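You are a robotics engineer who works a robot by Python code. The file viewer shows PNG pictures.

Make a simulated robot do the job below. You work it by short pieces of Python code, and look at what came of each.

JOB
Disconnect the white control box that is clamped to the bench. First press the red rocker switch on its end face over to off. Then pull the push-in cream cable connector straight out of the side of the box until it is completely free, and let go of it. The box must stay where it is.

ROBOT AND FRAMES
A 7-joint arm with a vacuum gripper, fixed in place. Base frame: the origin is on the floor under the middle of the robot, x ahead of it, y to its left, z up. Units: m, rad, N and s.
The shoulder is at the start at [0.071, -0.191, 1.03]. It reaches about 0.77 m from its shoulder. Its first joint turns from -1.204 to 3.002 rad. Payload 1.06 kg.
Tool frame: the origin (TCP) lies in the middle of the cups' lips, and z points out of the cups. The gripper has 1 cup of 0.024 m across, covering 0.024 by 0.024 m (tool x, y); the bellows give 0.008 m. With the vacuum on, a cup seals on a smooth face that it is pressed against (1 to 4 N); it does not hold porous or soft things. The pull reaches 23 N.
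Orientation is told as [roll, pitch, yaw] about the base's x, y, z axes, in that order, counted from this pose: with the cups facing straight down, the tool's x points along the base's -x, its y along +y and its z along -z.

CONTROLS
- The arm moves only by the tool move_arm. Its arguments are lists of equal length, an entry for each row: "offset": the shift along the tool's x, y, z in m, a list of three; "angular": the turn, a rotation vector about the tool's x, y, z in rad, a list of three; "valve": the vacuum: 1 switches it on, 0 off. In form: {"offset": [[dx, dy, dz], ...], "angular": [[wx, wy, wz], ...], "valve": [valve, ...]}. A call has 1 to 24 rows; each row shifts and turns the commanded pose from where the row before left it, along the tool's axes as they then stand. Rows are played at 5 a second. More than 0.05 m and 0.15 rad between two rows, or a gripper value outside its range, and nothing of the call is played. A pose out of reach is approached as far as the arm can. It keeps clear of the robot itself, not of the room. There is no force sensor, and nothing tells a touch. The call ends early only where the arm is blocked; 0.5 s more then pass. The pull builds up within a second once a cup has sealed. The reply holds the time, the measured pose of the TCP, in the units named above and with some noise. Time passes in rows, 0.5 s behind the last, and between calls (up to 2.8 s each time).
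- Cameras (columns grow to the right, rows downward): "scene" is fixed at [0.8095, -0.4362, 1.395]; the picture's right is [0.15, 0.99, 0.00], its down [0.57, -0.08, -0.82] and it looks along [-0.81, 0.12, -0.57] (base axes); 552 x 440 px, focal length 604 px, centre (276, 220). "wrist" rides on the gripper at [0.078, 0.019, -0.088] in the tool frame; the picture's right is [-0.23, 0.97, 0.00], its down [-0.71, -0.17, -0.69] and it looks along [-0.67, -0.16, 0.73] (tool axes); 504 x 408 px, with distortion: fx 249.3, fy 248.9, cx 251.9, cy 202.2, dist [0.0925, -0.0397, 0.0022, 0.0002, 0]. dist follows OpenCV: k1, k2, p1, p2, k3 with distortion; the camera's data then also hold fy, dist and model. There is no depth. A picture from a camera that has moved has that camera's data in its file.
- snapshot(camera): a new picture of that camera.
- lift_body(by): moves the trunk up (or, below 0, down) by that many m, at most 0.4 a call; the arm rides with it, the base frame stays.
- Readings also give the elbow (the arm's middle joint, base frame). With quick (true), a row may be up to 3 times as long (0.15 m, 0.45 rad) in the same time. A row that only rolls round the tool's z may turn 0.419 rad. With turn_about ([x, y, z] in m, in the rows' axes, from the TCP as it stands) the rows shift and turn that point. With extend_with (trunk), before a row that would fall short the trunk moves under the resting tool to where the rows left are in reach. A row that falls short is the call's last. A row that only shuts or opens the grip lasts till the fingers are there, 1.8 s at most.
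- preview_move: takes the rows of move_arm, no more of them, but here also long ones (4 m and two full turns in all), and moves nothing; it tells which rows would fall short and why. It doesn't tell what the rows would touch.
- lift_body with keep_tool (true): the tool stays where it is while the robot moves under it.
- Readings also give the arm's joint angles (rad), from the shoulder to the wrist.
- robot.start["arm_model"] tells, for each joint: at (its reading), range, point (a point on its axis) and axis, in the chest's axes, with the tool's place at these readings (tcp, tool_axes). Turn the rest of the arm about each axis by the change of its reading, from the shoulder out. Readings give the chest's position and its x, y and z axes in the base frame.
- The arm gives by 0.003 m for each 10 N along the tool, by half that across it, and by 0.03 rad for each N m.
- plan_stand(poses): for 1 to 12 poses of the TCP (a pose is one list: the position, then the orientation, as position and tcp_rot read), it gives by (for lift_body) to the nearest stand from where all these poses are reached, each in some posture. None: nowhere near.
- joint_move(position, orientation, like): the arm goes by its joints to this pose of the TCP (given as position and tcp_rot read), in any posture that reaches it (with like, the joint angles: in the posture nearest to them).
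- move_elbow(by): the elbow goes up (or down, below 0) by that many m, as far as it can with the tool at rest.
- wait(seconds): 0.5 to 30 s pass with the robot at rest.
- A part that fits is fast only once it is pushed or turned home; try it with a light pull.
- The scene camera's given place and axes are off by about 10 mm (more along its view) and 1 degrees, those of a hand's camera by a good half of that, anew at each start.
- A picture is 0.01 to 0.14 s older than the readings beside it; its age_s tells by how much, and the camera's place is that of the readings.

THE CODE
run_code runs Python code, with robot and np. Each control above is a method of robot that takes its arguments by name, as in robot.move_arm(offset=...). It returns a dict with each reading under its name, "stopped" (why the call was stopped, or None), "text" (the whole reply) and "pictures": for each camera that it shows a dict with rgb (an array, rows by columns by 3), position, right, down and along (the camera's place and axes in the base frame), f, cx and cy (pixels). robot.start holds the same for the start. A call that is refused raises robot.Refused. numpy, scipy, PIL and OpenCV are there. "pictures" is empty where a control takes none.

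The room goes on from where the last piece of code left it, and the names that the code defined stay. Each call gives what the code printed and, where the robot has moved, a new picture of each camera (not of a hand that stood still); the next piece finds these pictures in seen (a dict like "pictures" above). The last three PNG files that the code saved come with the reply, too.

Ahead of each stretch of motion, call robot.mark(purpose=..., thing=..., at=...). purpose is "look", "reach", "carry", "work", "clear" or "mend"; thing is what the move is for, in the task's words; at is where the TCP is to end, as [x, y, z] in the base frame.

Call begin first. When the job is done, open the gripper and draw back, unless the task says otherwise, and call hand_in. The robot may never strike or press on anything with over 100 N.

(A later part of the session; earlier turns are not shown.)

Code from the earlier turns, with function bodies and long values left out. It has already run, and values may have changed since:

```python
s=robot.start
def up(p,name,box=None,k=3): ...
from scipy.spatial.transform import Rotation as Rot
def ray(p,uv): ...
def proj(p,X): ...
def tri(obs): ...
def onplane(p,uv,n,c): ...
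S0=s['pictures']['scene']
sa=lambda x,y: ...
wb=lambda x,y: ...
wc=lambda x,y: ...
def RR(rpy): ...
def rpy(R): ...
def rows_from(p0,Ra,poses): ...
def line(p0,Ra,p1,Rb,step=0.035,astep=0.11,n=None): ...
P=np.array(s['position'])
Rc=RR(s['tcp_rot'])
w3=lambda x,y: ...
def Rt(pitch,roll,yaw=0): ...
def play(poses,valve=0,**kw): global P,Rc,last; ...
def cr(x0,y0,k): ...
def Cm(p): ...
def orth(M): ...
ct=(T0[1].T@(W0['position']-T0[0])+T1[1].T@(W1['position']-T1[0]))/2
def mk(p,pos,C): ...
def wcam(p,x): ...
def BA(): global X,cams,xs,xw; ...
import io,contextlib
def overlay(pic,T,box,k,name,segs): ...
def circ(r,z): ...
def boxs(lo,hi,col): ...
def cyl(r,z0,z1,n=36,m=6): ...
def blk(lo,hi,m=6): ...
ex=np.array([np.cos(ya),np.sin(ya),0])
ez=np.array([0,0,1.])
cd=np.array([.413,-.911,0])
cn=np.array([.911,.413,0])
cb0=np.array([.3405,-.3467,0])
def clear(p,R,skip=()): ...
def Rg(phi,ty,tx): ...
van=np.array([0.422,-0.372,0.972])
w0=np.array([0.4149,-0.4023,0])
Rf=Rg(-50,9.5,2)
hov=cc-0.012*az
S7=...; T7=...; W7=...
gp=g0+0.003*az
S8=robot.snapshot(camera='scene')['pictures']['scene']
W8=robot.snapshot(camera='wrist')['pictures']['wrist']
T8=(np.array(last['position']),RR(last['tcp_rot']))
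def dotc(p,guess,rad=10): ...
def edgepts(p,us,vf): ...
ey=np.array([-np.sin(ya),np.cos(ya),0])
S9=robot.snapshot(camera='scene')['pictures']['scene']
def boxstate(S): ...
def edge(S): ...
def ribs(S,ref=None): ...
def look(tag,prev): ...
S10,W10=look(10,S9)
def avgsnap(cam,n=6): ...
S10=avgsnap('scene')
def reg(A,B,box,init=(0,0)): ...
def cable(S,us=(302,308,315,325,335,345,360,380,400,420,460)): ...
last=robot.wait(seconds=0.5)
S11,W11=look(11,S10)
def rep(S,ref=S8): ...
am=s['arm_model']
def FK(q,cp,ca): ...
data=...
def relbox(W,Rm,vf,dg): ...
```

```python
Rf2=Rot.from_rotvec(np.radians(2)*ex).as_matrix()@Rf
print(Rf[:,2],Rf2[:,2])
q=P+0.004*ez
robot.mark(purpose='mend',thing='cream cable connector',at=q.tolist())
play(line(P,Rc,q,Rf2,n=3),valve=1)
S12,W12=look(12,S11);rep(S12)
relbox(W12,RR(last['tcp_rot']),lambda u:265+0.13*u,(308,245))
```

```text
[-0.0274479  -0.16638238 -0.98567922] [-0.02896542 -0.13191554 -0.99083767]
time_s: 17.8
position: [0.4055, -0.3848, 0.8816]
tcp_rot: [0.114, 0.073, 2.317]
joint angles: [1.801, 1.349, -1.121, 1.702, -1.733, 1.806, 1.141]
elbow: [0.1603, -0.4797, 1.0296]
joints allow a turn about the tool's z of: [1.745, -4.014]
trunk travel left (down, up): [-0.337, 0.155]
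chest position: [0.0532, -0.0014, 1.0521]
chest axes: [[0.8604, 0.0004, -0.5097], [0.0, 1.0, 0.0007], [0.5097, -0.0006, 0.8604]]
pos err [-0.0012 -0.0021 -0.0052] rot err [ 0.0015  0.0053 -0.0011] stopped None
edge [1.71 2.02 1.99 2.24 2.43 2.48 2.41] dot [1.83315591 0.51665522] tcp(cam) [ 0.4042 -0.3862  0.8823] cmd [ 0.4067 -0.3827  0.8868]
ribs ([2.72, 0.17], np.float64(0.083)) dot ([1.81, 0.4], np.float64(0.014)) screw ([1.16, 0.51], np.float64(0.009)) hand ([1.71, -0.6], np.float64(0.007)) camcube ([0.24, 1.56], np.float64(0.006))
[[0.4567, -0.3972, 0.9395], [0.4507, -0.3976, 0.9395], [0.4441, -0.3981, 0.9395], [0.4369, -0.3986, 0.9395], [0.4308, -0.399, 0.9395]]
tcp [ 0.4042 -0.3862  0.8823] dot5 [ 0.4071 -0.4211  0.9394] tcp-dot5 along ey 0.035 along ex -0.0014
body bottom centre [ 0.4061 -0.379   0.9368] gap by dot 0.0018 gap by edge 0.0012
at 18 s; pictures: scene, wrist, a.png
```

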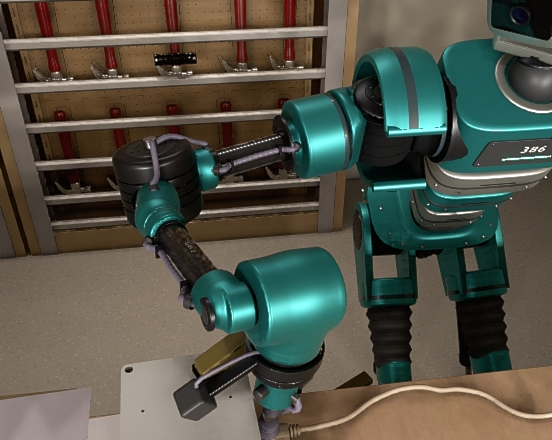

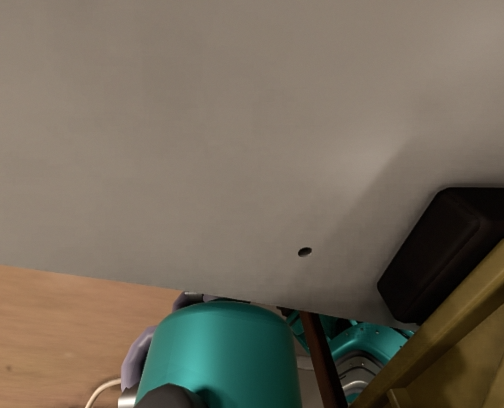

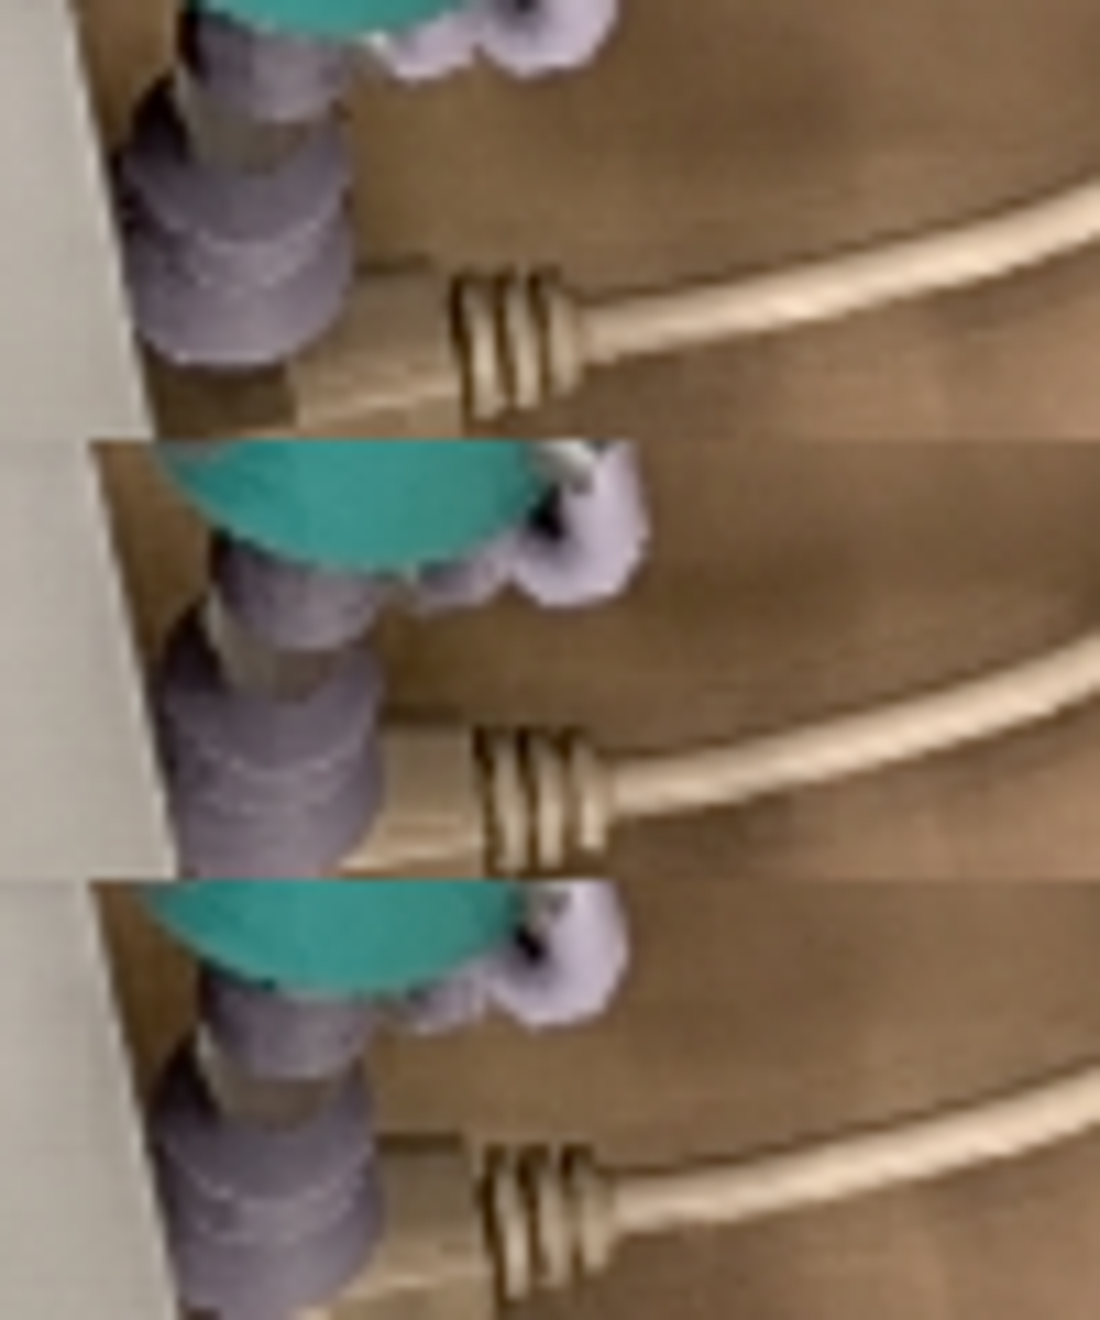

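```python
q=P+0.0035*ey+0.001*ez
robot.mark(purpose='work',thing='cream cable connector',at=(P+0.03*ey).tolist())
play(line(P,Rc,q,Rf2,n=3),valve=1)
S13,W13=look(13,S12)
def rep(S,i=3): print('ribs',reg(S0,S,(284,422,301,437),(i,0)),'dot',reg(S0,S,(135,405,147,416),(1,0)),'screw',reg(S0,S,(117,361,136,378),(1,0)))
rep(S13,4)
```

```text
time_s: 18.9
position: [0.4045, -0.3826, 0.8817]
tcp_rot: [0.114, 0.074, 2.317]
joint angles: [1.803, 1.346, -1.119, 1.71, -1.733, 1.81, 1.152]
elbow: [0.1607, -0.4809, 1.0273]
joints allow a turn about the tool's z of: [1.745, -4.014]
trunk travel left (down, up): [-0.337, 0.155]
chest position: [0.0526, -0.001, 1.0527]
chest axes: [[0.8604, 0.0007, -0.5096], [0.0, 1.0, 0.0013], [0.5096, -0.0011, 0.8604]]
pos err [-0.002  -0.0034 -0.0061] rot err [ 0.0007  0.0046 -0.0011] stopped None
edge [2.94 3.22 3.27 3.47 3.94 3.83 3.96] dot [3.0278787  0.45863609] tcp(cam) [ 0.4034 -0.3849  0.8818] cmd [ 0.4065 -0.3792  0.8878]
ribs ([3.71, -0.59], np.float64(0.083)) dot ([3.13, 0.34], np.float64(0.019)) screw ([1.95, 0.52], np.float64(0.012))
at 19 s; pictures: scene, wrist, a.png
```

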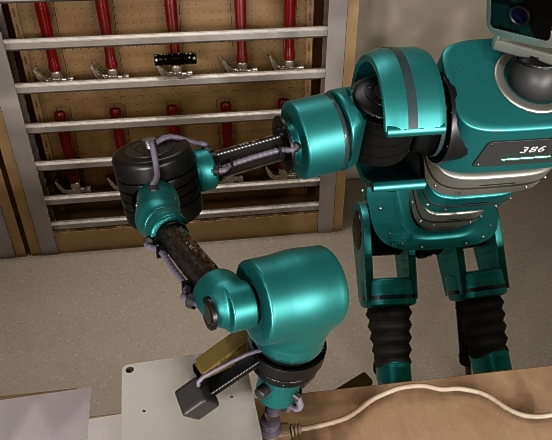

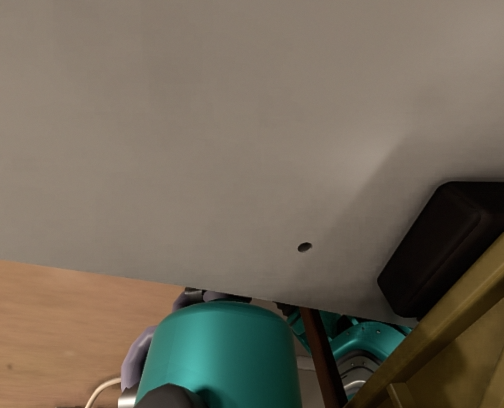

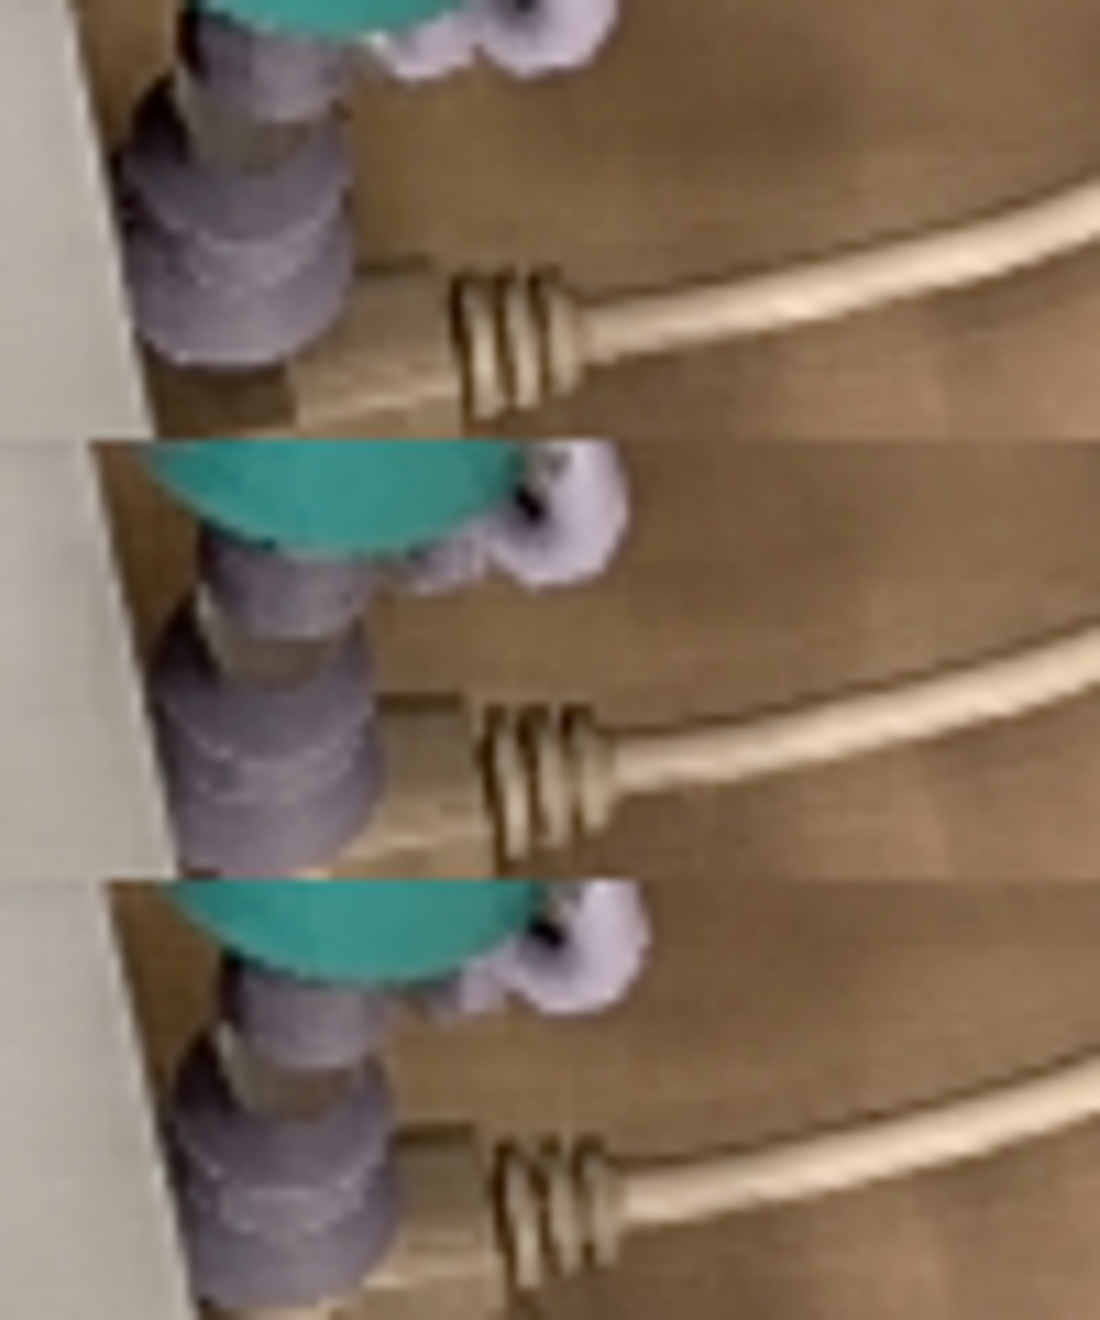

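```python
for a in ((979,203),(976,265)): print('screw',tri([(cams['S'],sa(*a)),(cams['W6'],w3(612,823))]))
print('tip',tri([(cams['S'],sa(570,455)),(cams['W6'],w3(1090,597))]),tri([(cams['S'],sa(535,403)),(cams['W6'],w3(1112,655))]))
print('rib1 top',tri([(cams['S'],sa(752,330)),(cams['W6'],w3(878,765))]),'rib1 bot',tri([(cams['S'],sa(752,380)),(cams['W6'],w3(859,690))]))
print('rib2 top',tri([(cams['S'],sa(836,262)),(cams['W6'],w3(781,850))]),'rib2 bot',tri([(cams['S'],sa(838,340)),(cams['W6'],w3(764,735))]))
for nm,p in (('tip',[0.3951,-0.4452,0.957]),): print((np.array(p)-cb0)@cn,(np.array(p)-cb0)@cd)
act=np.array([0.404,-0.384,0.8805])
for ty,dy in((7.5,0),(5.5,0),(3,.0024),(0,.005),(-3,.008)):
    for tx in (2,0):
        R=Rg(-50,ty,tx);print(ty,tx,[c for c in clear(act+dy*ey,R) if c[2]!='box'][:2],[c for c in clear(act+(dy-.0032)*ey,R) if c[2]=='box'][:3])
relbox(W13,RR(last['tcp_rot']),lambda u:260+0.145*u,(305,247))
up(W13,'a.png',(130,230,430,408),4)
```

```text
screw (array([ 0.3001, -0.3305,  0.9336]), [0.001, 0.001])
screw (array([ 0.3547, -0.343 ,  0.9656]), [0.0002, 0.0002])
tip (array([ 0.3952, -0.4449,  0.9579]), [0.0006, 0.0006]) (array([ 0.3788, -0.4523,  0.9592]), [0.0001, 0.0001])
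rib1 top (array([ 0.3791, -0.4004,  0.9767]), [0.0003, 0.0003]) rib1 bot (array([ 0.3762, -0.4008,  0.9565]), [0.0, 0.0])
rib2 top (array([ 0.3689, -0.3795,  0.9855]), [0.0, 0.0]) rib2 bot (array([ 0.3685, -0.3793,  0.9588]), [0.0002, 0.0002])
0.009060099999999995 0.11228329999999997
7.5 2 [(0.0082, 'flange', 'arm'), (0.0091, 'valve', 'head')] [(0.0029, 'body', 'box'), (0.007, 'stem', 'box'), (0.0143, 'knob', 'box')]
7.5 0 [(0.0048, 'flange', 'arm'), (0.0071, 'valve', 'head')] [(0.0029, 'body', 'box'), (0.007, 'stem', 'box'), (0.0149, 'knob', 'box')]
5.5 2 [(0.0071, 'flange', 'arm'), (0.0082, 'valve', 'head')] [(0.0009, 'body', 'box'), (0.0066, 'stem', 'box'), (0.0142, 'knob', 'box')]
5.5 0 [(0.0045, 'flange', 'arm'), (0.0061, 'valve', 'head')] [(0.0009, 'body', 'box'), (0.0066, 'stem', 'box'), (0.0148, 'knob', 'box')]
3 2 [(0.0071, 'flange', 'arm'), (0.008, 'valve', 'head')] [(0.0009, 'body', 'box'), (0.0085, 'stem', 'box'), (0.0139, 'knob', 'box')]
3 0 [(0.0038, 'flange', 'arm'), (0.0058, 'valve', 'head')] [(0.0009, 'body', 'box'), (0.0085, 'stem', 'box'), (0.0145, 'knob', 'box')]
0 2 [(0.006, 'flange', 'arm'), (0.0076, 'valve', 'head')] [(0.0006, 'body', 'box'), (0.0106, 'stem', 'box'), (0.0131, 'knob', 'box')]
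0 0 [(0.0028, 'flange', 'arm'), (0.0054, 'valve', 'head')] [(0.0006, 'body', 'box'), (0.0106, 'stem', 'box'), (0.014, 'knob', 'box')]
-3 2 [(0.0052, 'flange', 'arm'), (0.0073, 'valve', 'head')] [(0.0005, 'body', 'box'), (0.0107, 'stem', 'box'), (0.0119, 'knob', 'box')]
-3 0 [(0.0019, 'flange', 'arm'), (0.0061, 'valve', 'arm')] [(0.0004, 'body', 'box'), (0.0107, 'stem', 'box'), (0.0125, 'knob', 'box')]
[[0.4556, -0.3984, 0.9395], [0.4498, -0.3988, 0.9395], [0.4434, -0.3993, 0.9395], [0.4364, -0.3997, 0.9395], [0.4306, -0.4002, 0.9395]]
tcp [ 0.4034 -0.3849  0.8818] dot5 [ 0.4077 -0.4214  0.9394] tcp-dot5 along ey 0.0367 along ex -0.0027
body bottom centre [ 0.4052 -0.3777  0.9363] gap by dot 0.0035 gap by edge 0.0038
at 19 s; pictures: a.png
```

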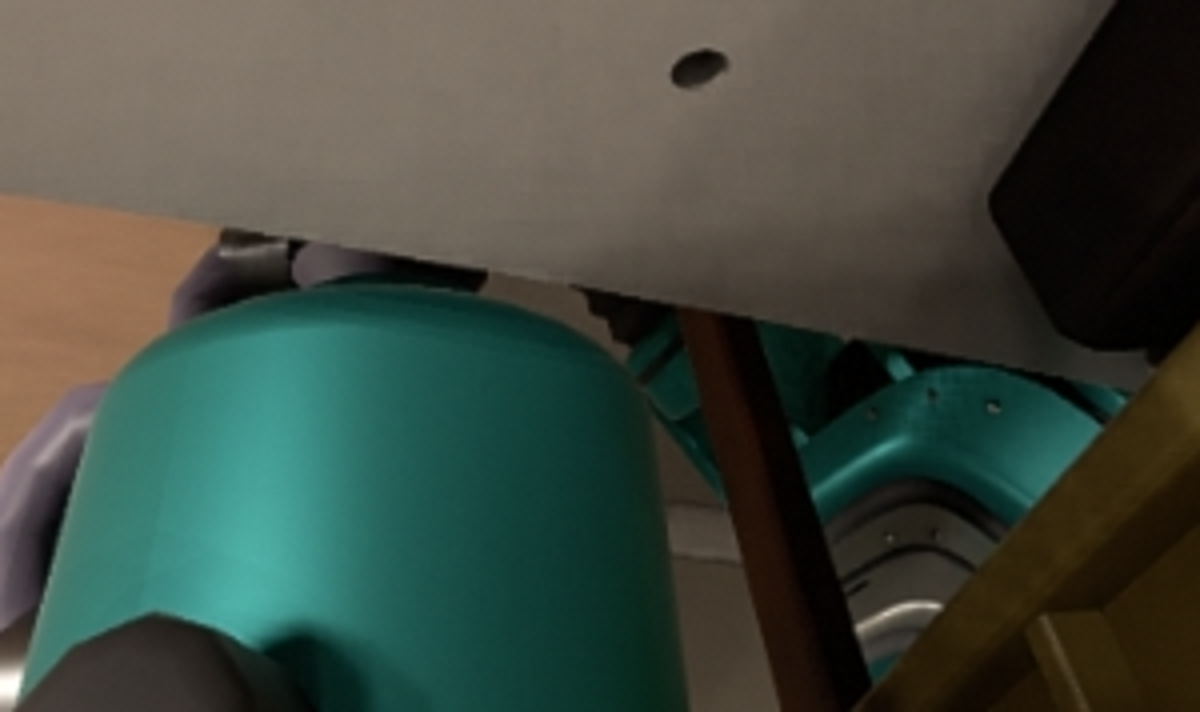

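```python
ex=np.array([np.cos(0.06),np.sin(0.06),0]);ey=np.array([-np.sin(0.06),np.cos(0.06),0])
def Rl(d): return Rot.from_rotvec(np.radians(d)*ex).as_matrix()@Rf2
q=P-0.0015*ey-0.003*ez
robot.mark(purpose='work',thing='cream cable connector',at=(q+0.03*ey).tolist())
play([(P+(q-P)*0.6,Rl(0.5)),(q,Rl(1.3)),(q,Rl(2.4)),(q,Rl(3.5)),(q,Rl(4.5))],valve=1)
S14,W14=look(14,S13);rep(S14,5)
up(W14,'b.png',(130,230,430,408),4)
```

```text
time_s: 20.1
position: [0.4049, -0.3824, 0.8812]
tcp_rot: [0.067, 0.026, 2.314]
joint angles: [1.782, 1.363, -1.108, 1.681, -1.674, 1.772, 1.121]
elbow: [0.1559, -0.4843, 1.0279]
joints allow a turn about the tool's z of: [1.745, -4.014]
trunk travel left (down, up): [-0.337, 0.155]
chest position: [0.0523, -0.0005, 1.0527]
chest axes: [[0.8605, 0.0004, -0.5094], [0.0, 1.0, 0.0008], [0.5094, -0.0007, 0.8605]]
pos err [-0.0017 -0.0017 -0.0036] rot err [-0.0106 -0.002  -0.0016] stopped None
edge [2.41 3.06 2.97 3.4  3.63 3.66 3.88] dot [2.76099567 0.72422287] tcp(cam) [ 0.4049 -0.384   0.883 ] cmd [ 0.4066 -0.3807  0.8848]
ribs ([3.58, -0.27], np.float64(0.102)) dot ([2.76, 0.58], np.float64(0.017)) screw ([1.62, 0.73], np.float64(0.006))
at 20 s; pictures: scene, wrist, a.png, b.png
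```

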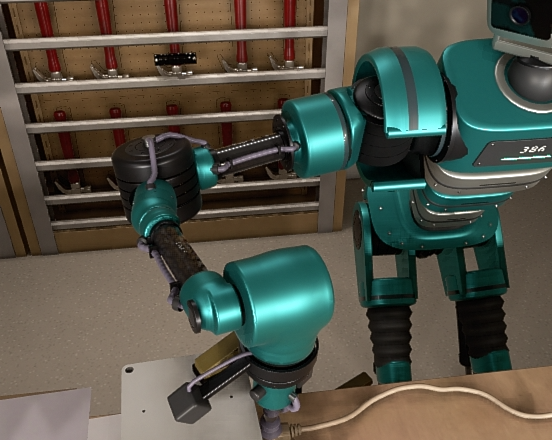

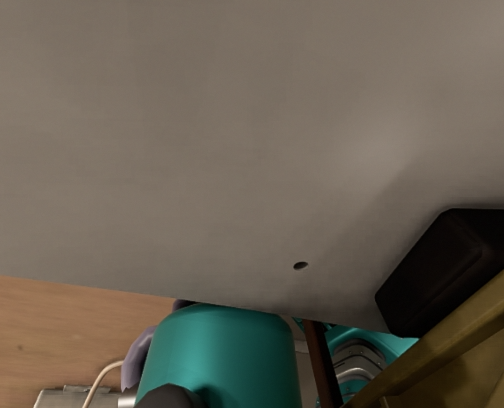

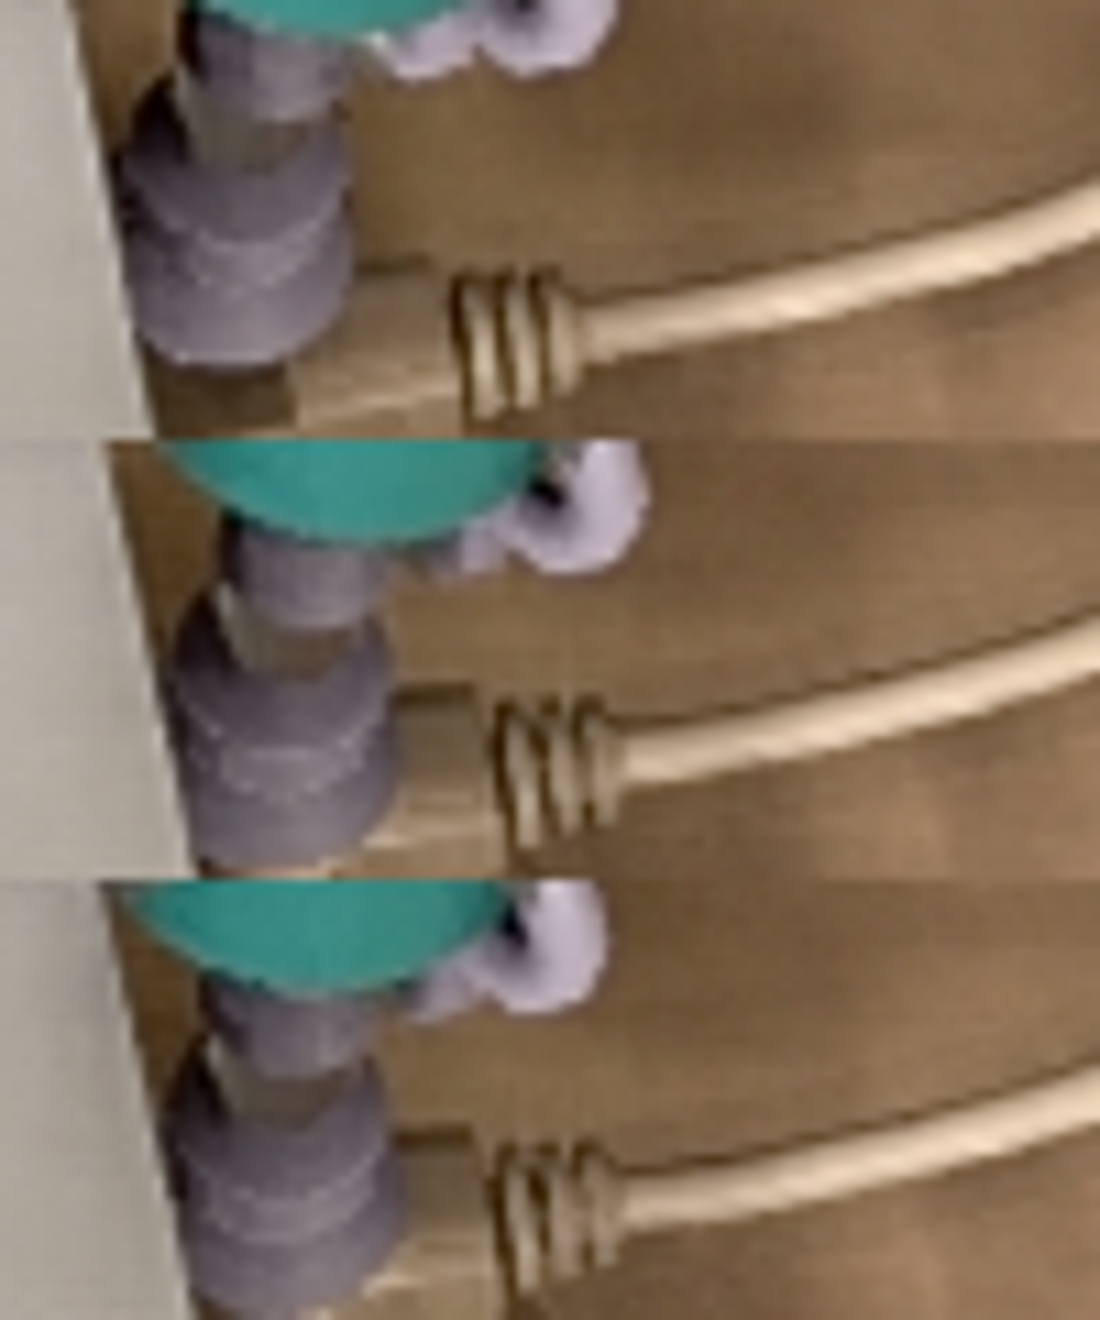

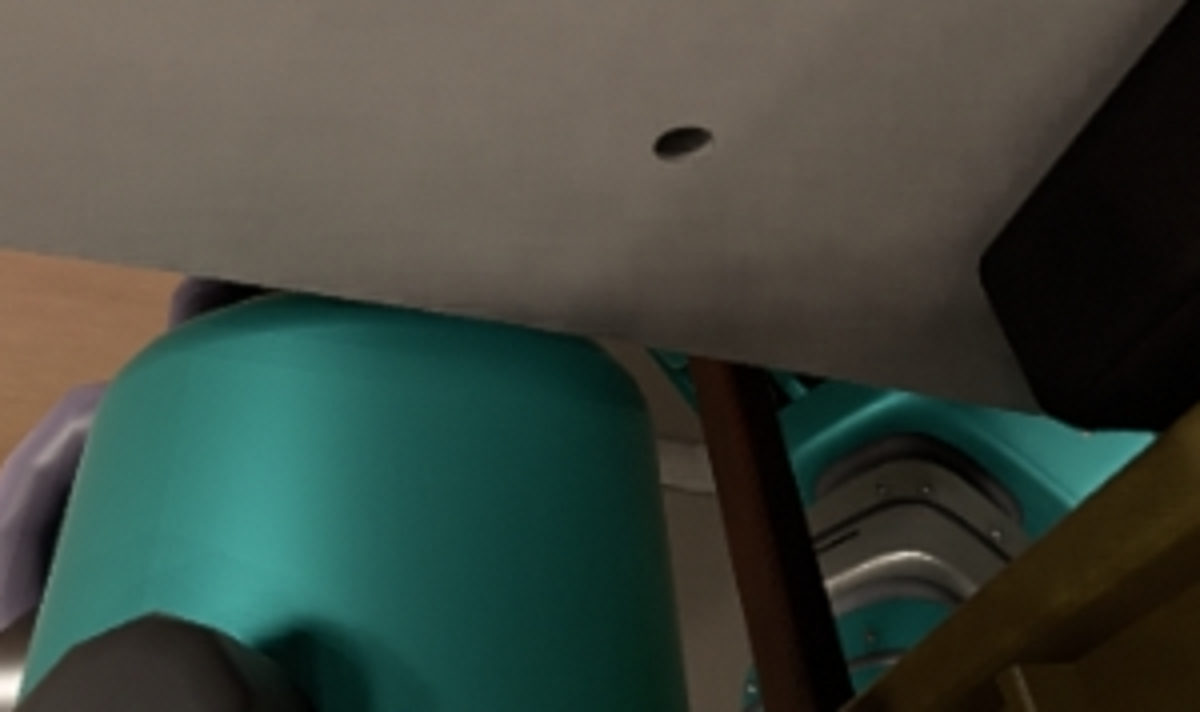

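```python
q=P+0.0008*ey-0.0005*ez
play(line(P,Rc,q,Rl(7.0),n=4),valve=1)
S15,W15=look(15,S14);rep(S15,5)
up(W15,'b.png',(130,230,430,408),4)
```

```text
time_s: 21.2
position: [0.4058, -0.3813, 0.8809]
tcp_rot: [0.038, -0.003, 2.315]
joint angles: [1.772, 1.37, -1.103, 1.667, -1.637, 1.752, 1.103]
elbow: [0.1583, -0.4844, 1.0218]
joints allow a turn about the tool's z of: [1.92, -4.014]
trunk travel left (down, up): [-0.337, 0.155]
chest position: [0.0534, 0.0, 1.0517]
chest axes: [[0.8606, 0.0001, -0.5093], [0.0, 1.0, 0.0001], [0.5093, -0.0001, 0.8606]]
pos err [-0.0007 -0.0014 -0.0034] rot err [-0.0131 -0.0063 -0.0005] stopped None
edge [2.13 2.66 2.74 2.99 3.34 3.3  3.76] dot [2.53159341 0.68406593] tcp(cam) [ 0.404  -0.382   0.8803] cmd [ 0.4065 -0.3799  0.8843]
ribs ([3.49, 0.36], np.float64(0.105)) dot ([2.62, 0.47], np.float64(0.015)) screw ([1.47, 0.64], np.float64(0.01))
at 21 s; pictures: scene, wrist, a.png, b.png
```

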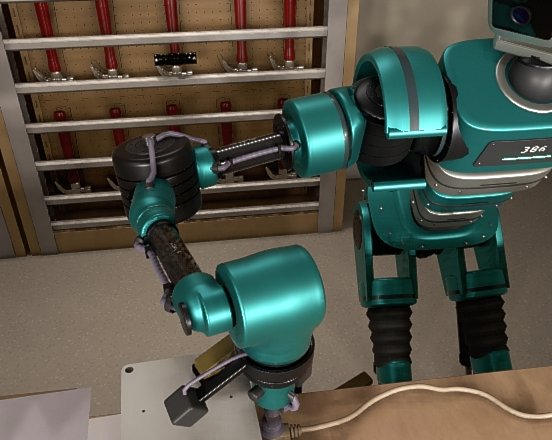

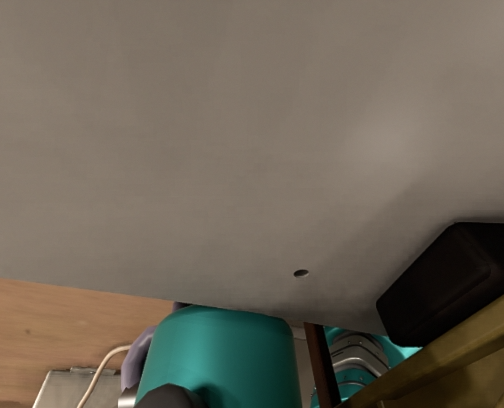

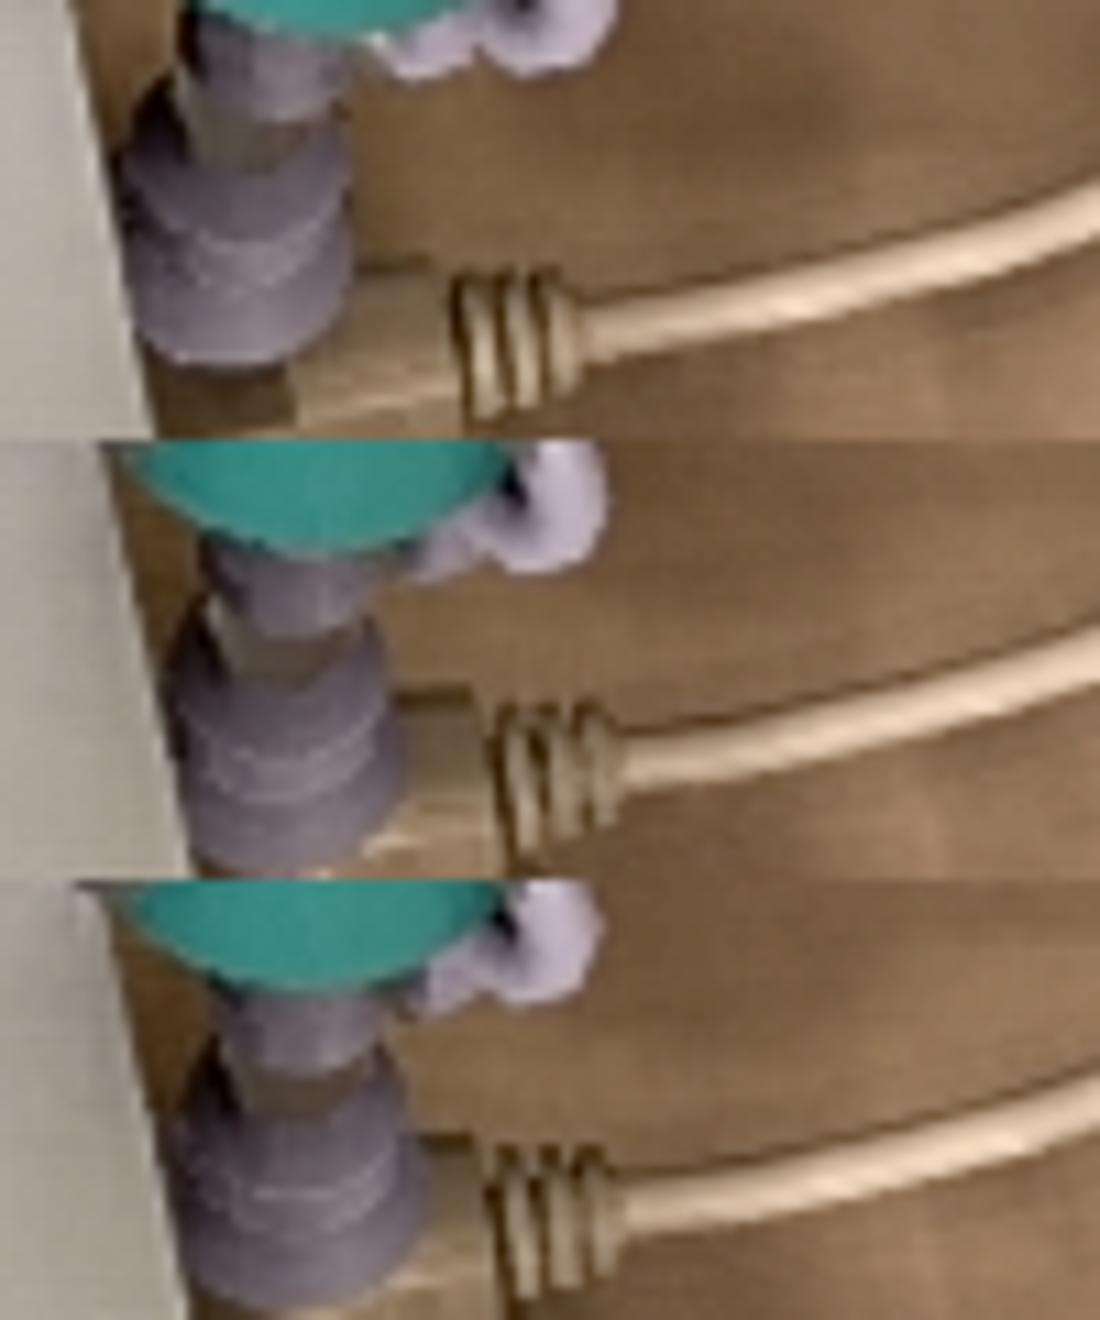

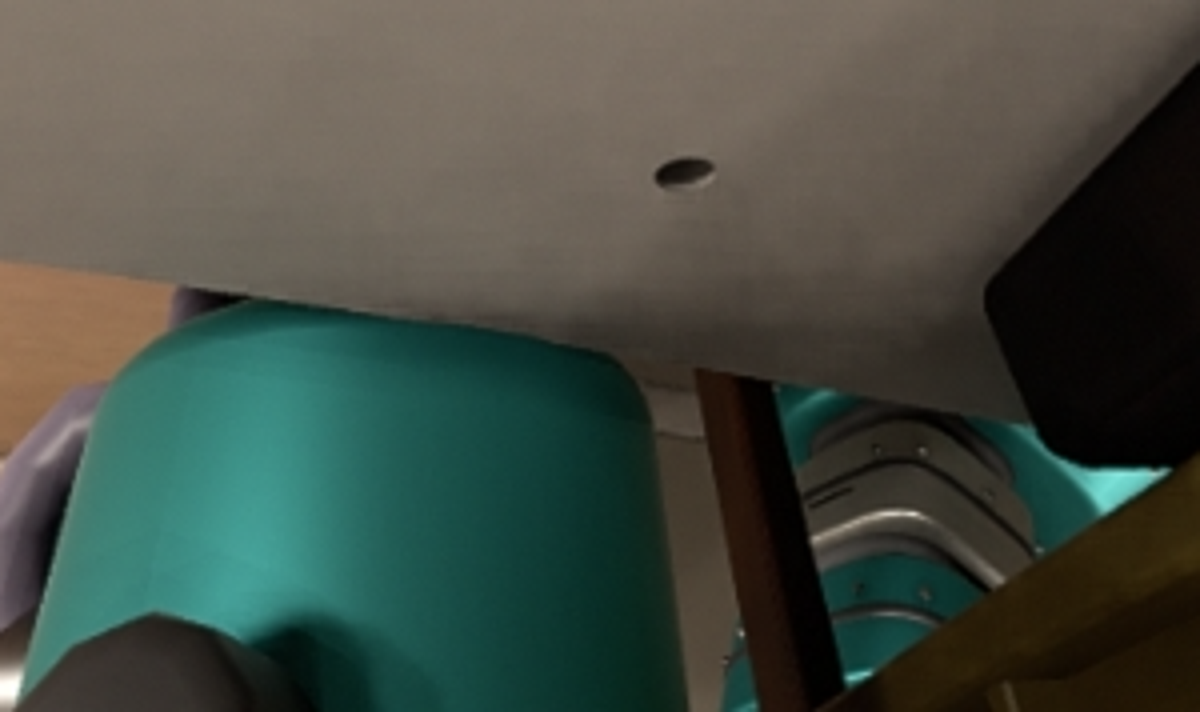

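```python
S15=avgsnap('scene',8)
im=np.vstack([np.hstack([q['rgb'][405:440,250:305] for q in row]) for row in ((S7,S9),(S13,S14),(S15,S0))]);im=np.clip((im/255.)**0.7*380-70,0,255).astype(np.uint8);up({'rgb':im},'a.png',None,14)
q=[float(v) for v in last['joint angles']];p,R=FK(q,last['chest position'],last['chest axes']);print('fk-cmd',((p-P)*1000).round(1),Rot.from_matrix(R@Rc.T).as_rotvec().round(4),'meas-fk rot',Rot.from_matrix(RR(last['tcp_rot'])@R.T).as_rotvec().round(4))
p,R=FK([1.782,1.363,-1.108,1.681,-1.674,1.772,1.121],[0.0523,-0.0005,1.0527],[[0.8605,0.0004,-0.5094],[0.0,1.0,0.0008],[0.5094,-0.0007,0.8605]]);print(p,Rot.from_matrix(R@Rl(4.5).T).as_rotvec().round(4),Rot.from_matrix(RR([0.067,0.026,2.314])@R.T).as_rotvec().round(4))
```

```text
fk-cmd [ 0.1 -0.9 -3. ] [-0.0124 -0.0065 -0.0016] meas-fk rot [-0.0007  0.0002  0.0012]
[ 0.4051659  -0.38284373  0.88182428] [-0.0099 -0.0022 -0.0048] [-0.0007  0.0002  0.0032]
at 21 s; pictures: a.png
```

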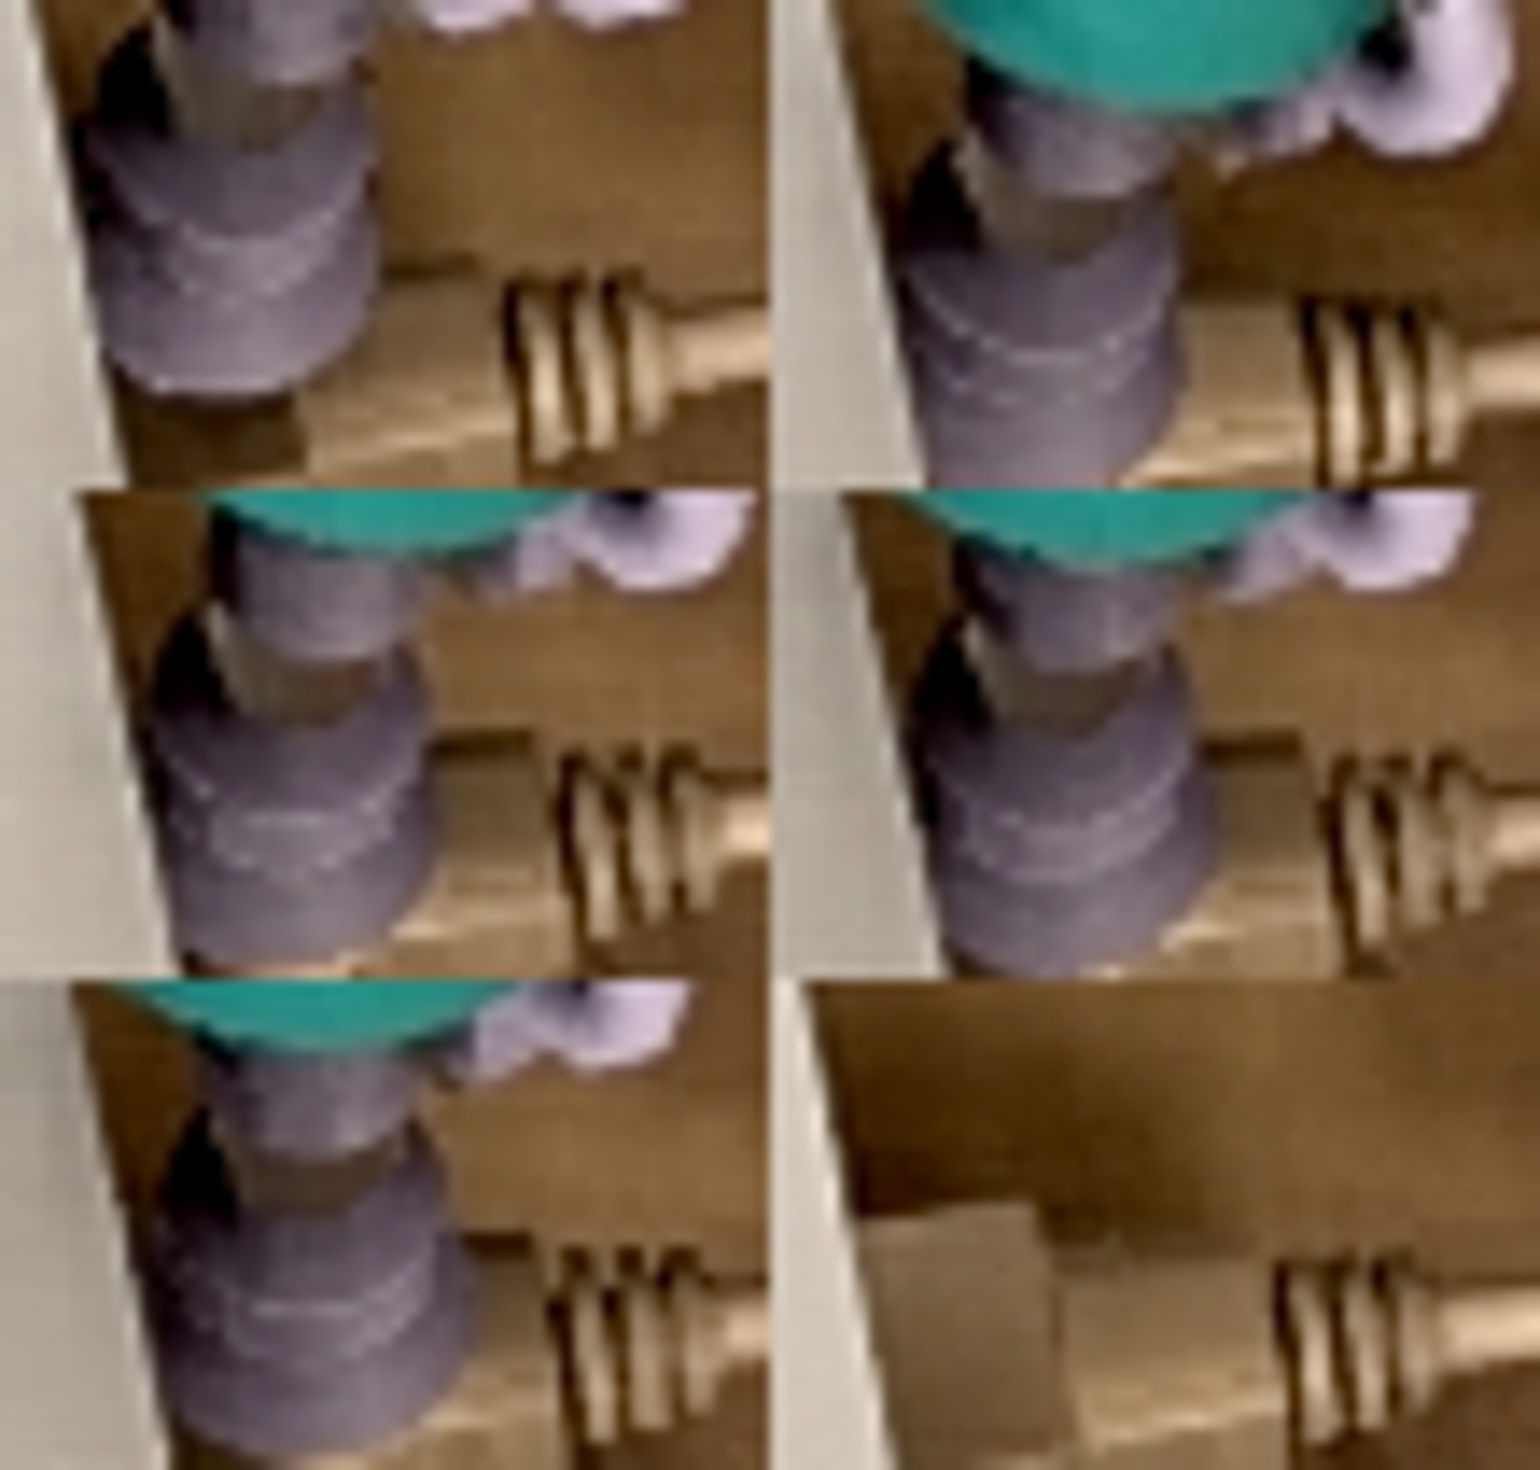

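```python
g1=np.array([0.4075,-0.3850,0.8782]);R7=Rl(0.5)
robot.mark(purpose='mend',thing='cream cable connector',at=g1.tolist())
poses=[(P+[0.0003,-0.001,0.001],Rl(5)),(g1+[0,0.001,0.007],Rl(2)),(g1+[0,0.0005,0.004],R7),(g1,R7),(g1,R7)]
play(poses,valve=[0,0,0,1,1])
last=robot.wait(seconds=0.6);print(last['text'])
S16,W16=look(16,S15);rep(S16,4)
relbox(W16,RR(last['tcp_rot']),lambda u:275+0.13*u,(305,258))
```

```text
time_s: 22.4
position: [0.408, -0.3848, 0.8785]
tcp_rot: [0.1, 0.073, 2.318]
joint angles: [1.78, 1.351, -1.108, 1.695, -1.731, 1.784, 1.131]
elbow: [0.1572, -0.4792, 1.024]
joints allow a turn about the tool's z of: [1.745, -4.014]
trunk travel left (down, up): [-0.337, 0.155]
chest position: [0.0532, 0.0003, 1.0517]
chest axes: [[0.8607, -0.0001, -0.5092], [0.0, 1.0, -0.0002], [0.5092, 0.0002, 0.8607]]
pos err [0.0005 0.0002 0.0003] rot err [ 0.0022 -0.0055  0.001 ] stopped None
time_s: 23.0
position: [0.408, -0.3849, 0.8783]
tcp_rot: [0.098, 0.073, 2.318]
joint angles: [1.778, 1.353, -1.108, 1.695, -1.731, 1.78, 1.131]
elbow: [0.1572, -0.4792, 1.024]
trunk travel left (down, up): [-0.337, 0.155]
chest position: [0.0532, 0.0003, 1.0517]
chest axes: [[0.8607, -0.0001, -0.5091], [0.0, 1.0, -0.0002], [0.5091, 0.0002, 0.8607]]
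edge [2.16 2.42 2.47 3.03 3.   3.33 3.45] dot [2.35917961 0.9324239 ] tcp(cam) [ 0.4053 -0.387   0.8775] cmd [ 0.4075 -0.385   0.8782]
ribs ([3.08, 3.04], np.float64(0.109)) dot ([2.4, 0.81], np.float64(0.01)) screw ([1.19, 0.85], np.float64(0.004))
[[0.4547, -0.4006, 0.9395], [0.4493, -0.4034, 0.9395], [0.4433, -0.4034, 0.9395], [0.4371, -0.4051, 0.9395], [0.4314, -0.4046, 0.9395]]
code24:5: RuntimeWarning: invalid value encountered in scalar divide
  return np.array([u+(w*xx).sum()/w.sum(),v+(w*yy).sum()/w.sum()])
tcp [ 0.4053 -0.387   0.8775] dot5 [nan nan nan] tcp-dot5 along ey nan along ex nan
body bottom centre [ 0.4065 -0.3804  0.9321] gap by dot nan gap by edge 0.0057
at 23 s; pictures: scene, wrist, a.png
```

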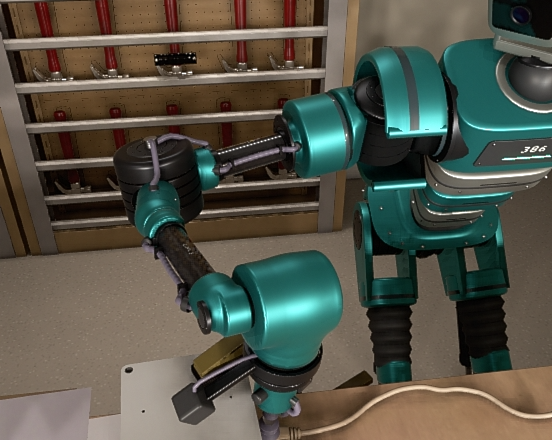

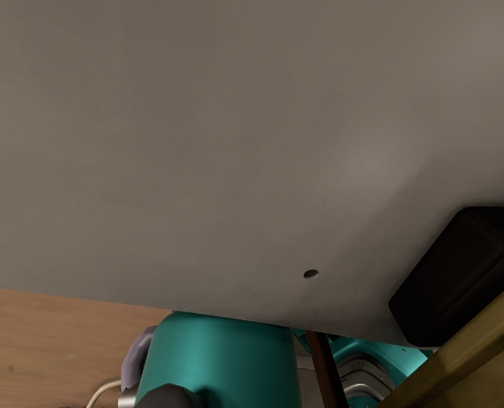

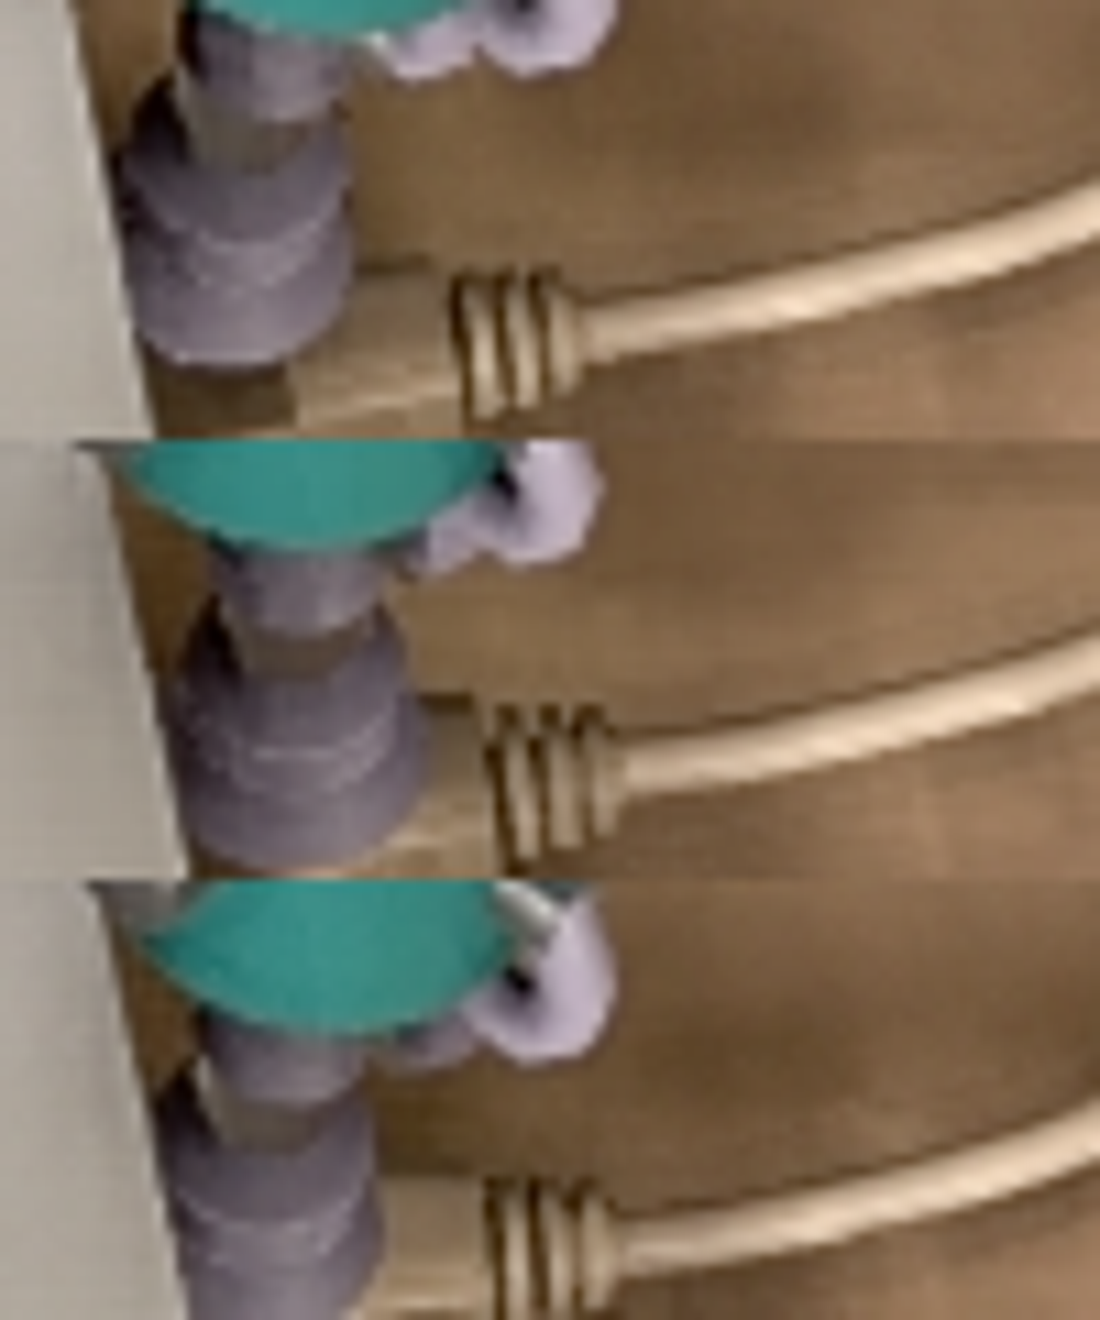

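```python
def state(tag=''):
    S=avgsnap('scene',3)
    d=reg(S0,S,(135,405,147,416),(2,0))[0]
    global ribx
    best=min((reg(S0,S,(286,422,301,436),(i,1)) for i in np.arange(max(2,ribx-2),ribx+9,4)),key=lambda r:r[1]);rb=best[0];ribx=rb[0]
    out=(rb[0]-0.875*d[0])/0.93
    print(tag,'box',d,'ribs',best,'out mm',round(out,2),'roll',last['chest axes'][1][2],'pitch',last['chest axes'][0][2],'lag',((np.array(last['position'])-P)*1000).round(1))
    return S,out,d[0],rb[1]
def qplay(poses,valve=1):
    with contextlib.redirect_stdout(io.StringIO()): play(poses,valve=valve)
    if last['stopped']: print('STOPPED',last['stopped'])
def strip(*Ss):
    im=np.vstack([q['rgb'][400:440,245:345] for q in Ss]);im=np.clip((im/255.)**0.7*300-30,0,255).astype(np.uint8);up({'rgb':im},'a.png',None,11)
ribx=3
_=state('before')
c0=np.array([g1[0]-0.0005,g1[1],0.884])
robot.mark(purpose='work',thing='cream cable connector',at=(c0+0.03*ey).tolist())
def cyc(y0,y1,n,ax_=0.003,az_=0.003,R=None,m=4):
    out=[]
    for i in range(1,n*m+1):
        t=i/(n*m);a=2*np.pi*i/m
        out.append((c0+(y0+(y1-y0)*t)*ey+ax_*np.sin(a)*ex+az_*np.cos(a)*ez,R7 if R is None else R))
    return out
poses=[(c0+0.0015*ey,R7),(c0+0.003*ey+0.003*ez,R7)]+cyc(0.003,0.0042,2)
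qplay(poses)
S17,out,bx,dip=state('after');strip(S15,S16,S17)
```

```text
before box [2.4, 0.81] ribs ([3.09, 3.05], np.float64(0.119)) out mm 1.06 roll -0.0002 pitch -0.5091 lag [0.5 0.1 0.1]
after box [2.76, 0.78] ribs ([4.49, -2.63], np.float64(0.057)) out mm 2.23 roll 0.0009 pitch -0.5196 lag [-1.9 -2.9 -4.8]
at 25 s; pictures: scene, wrist, a.png
```

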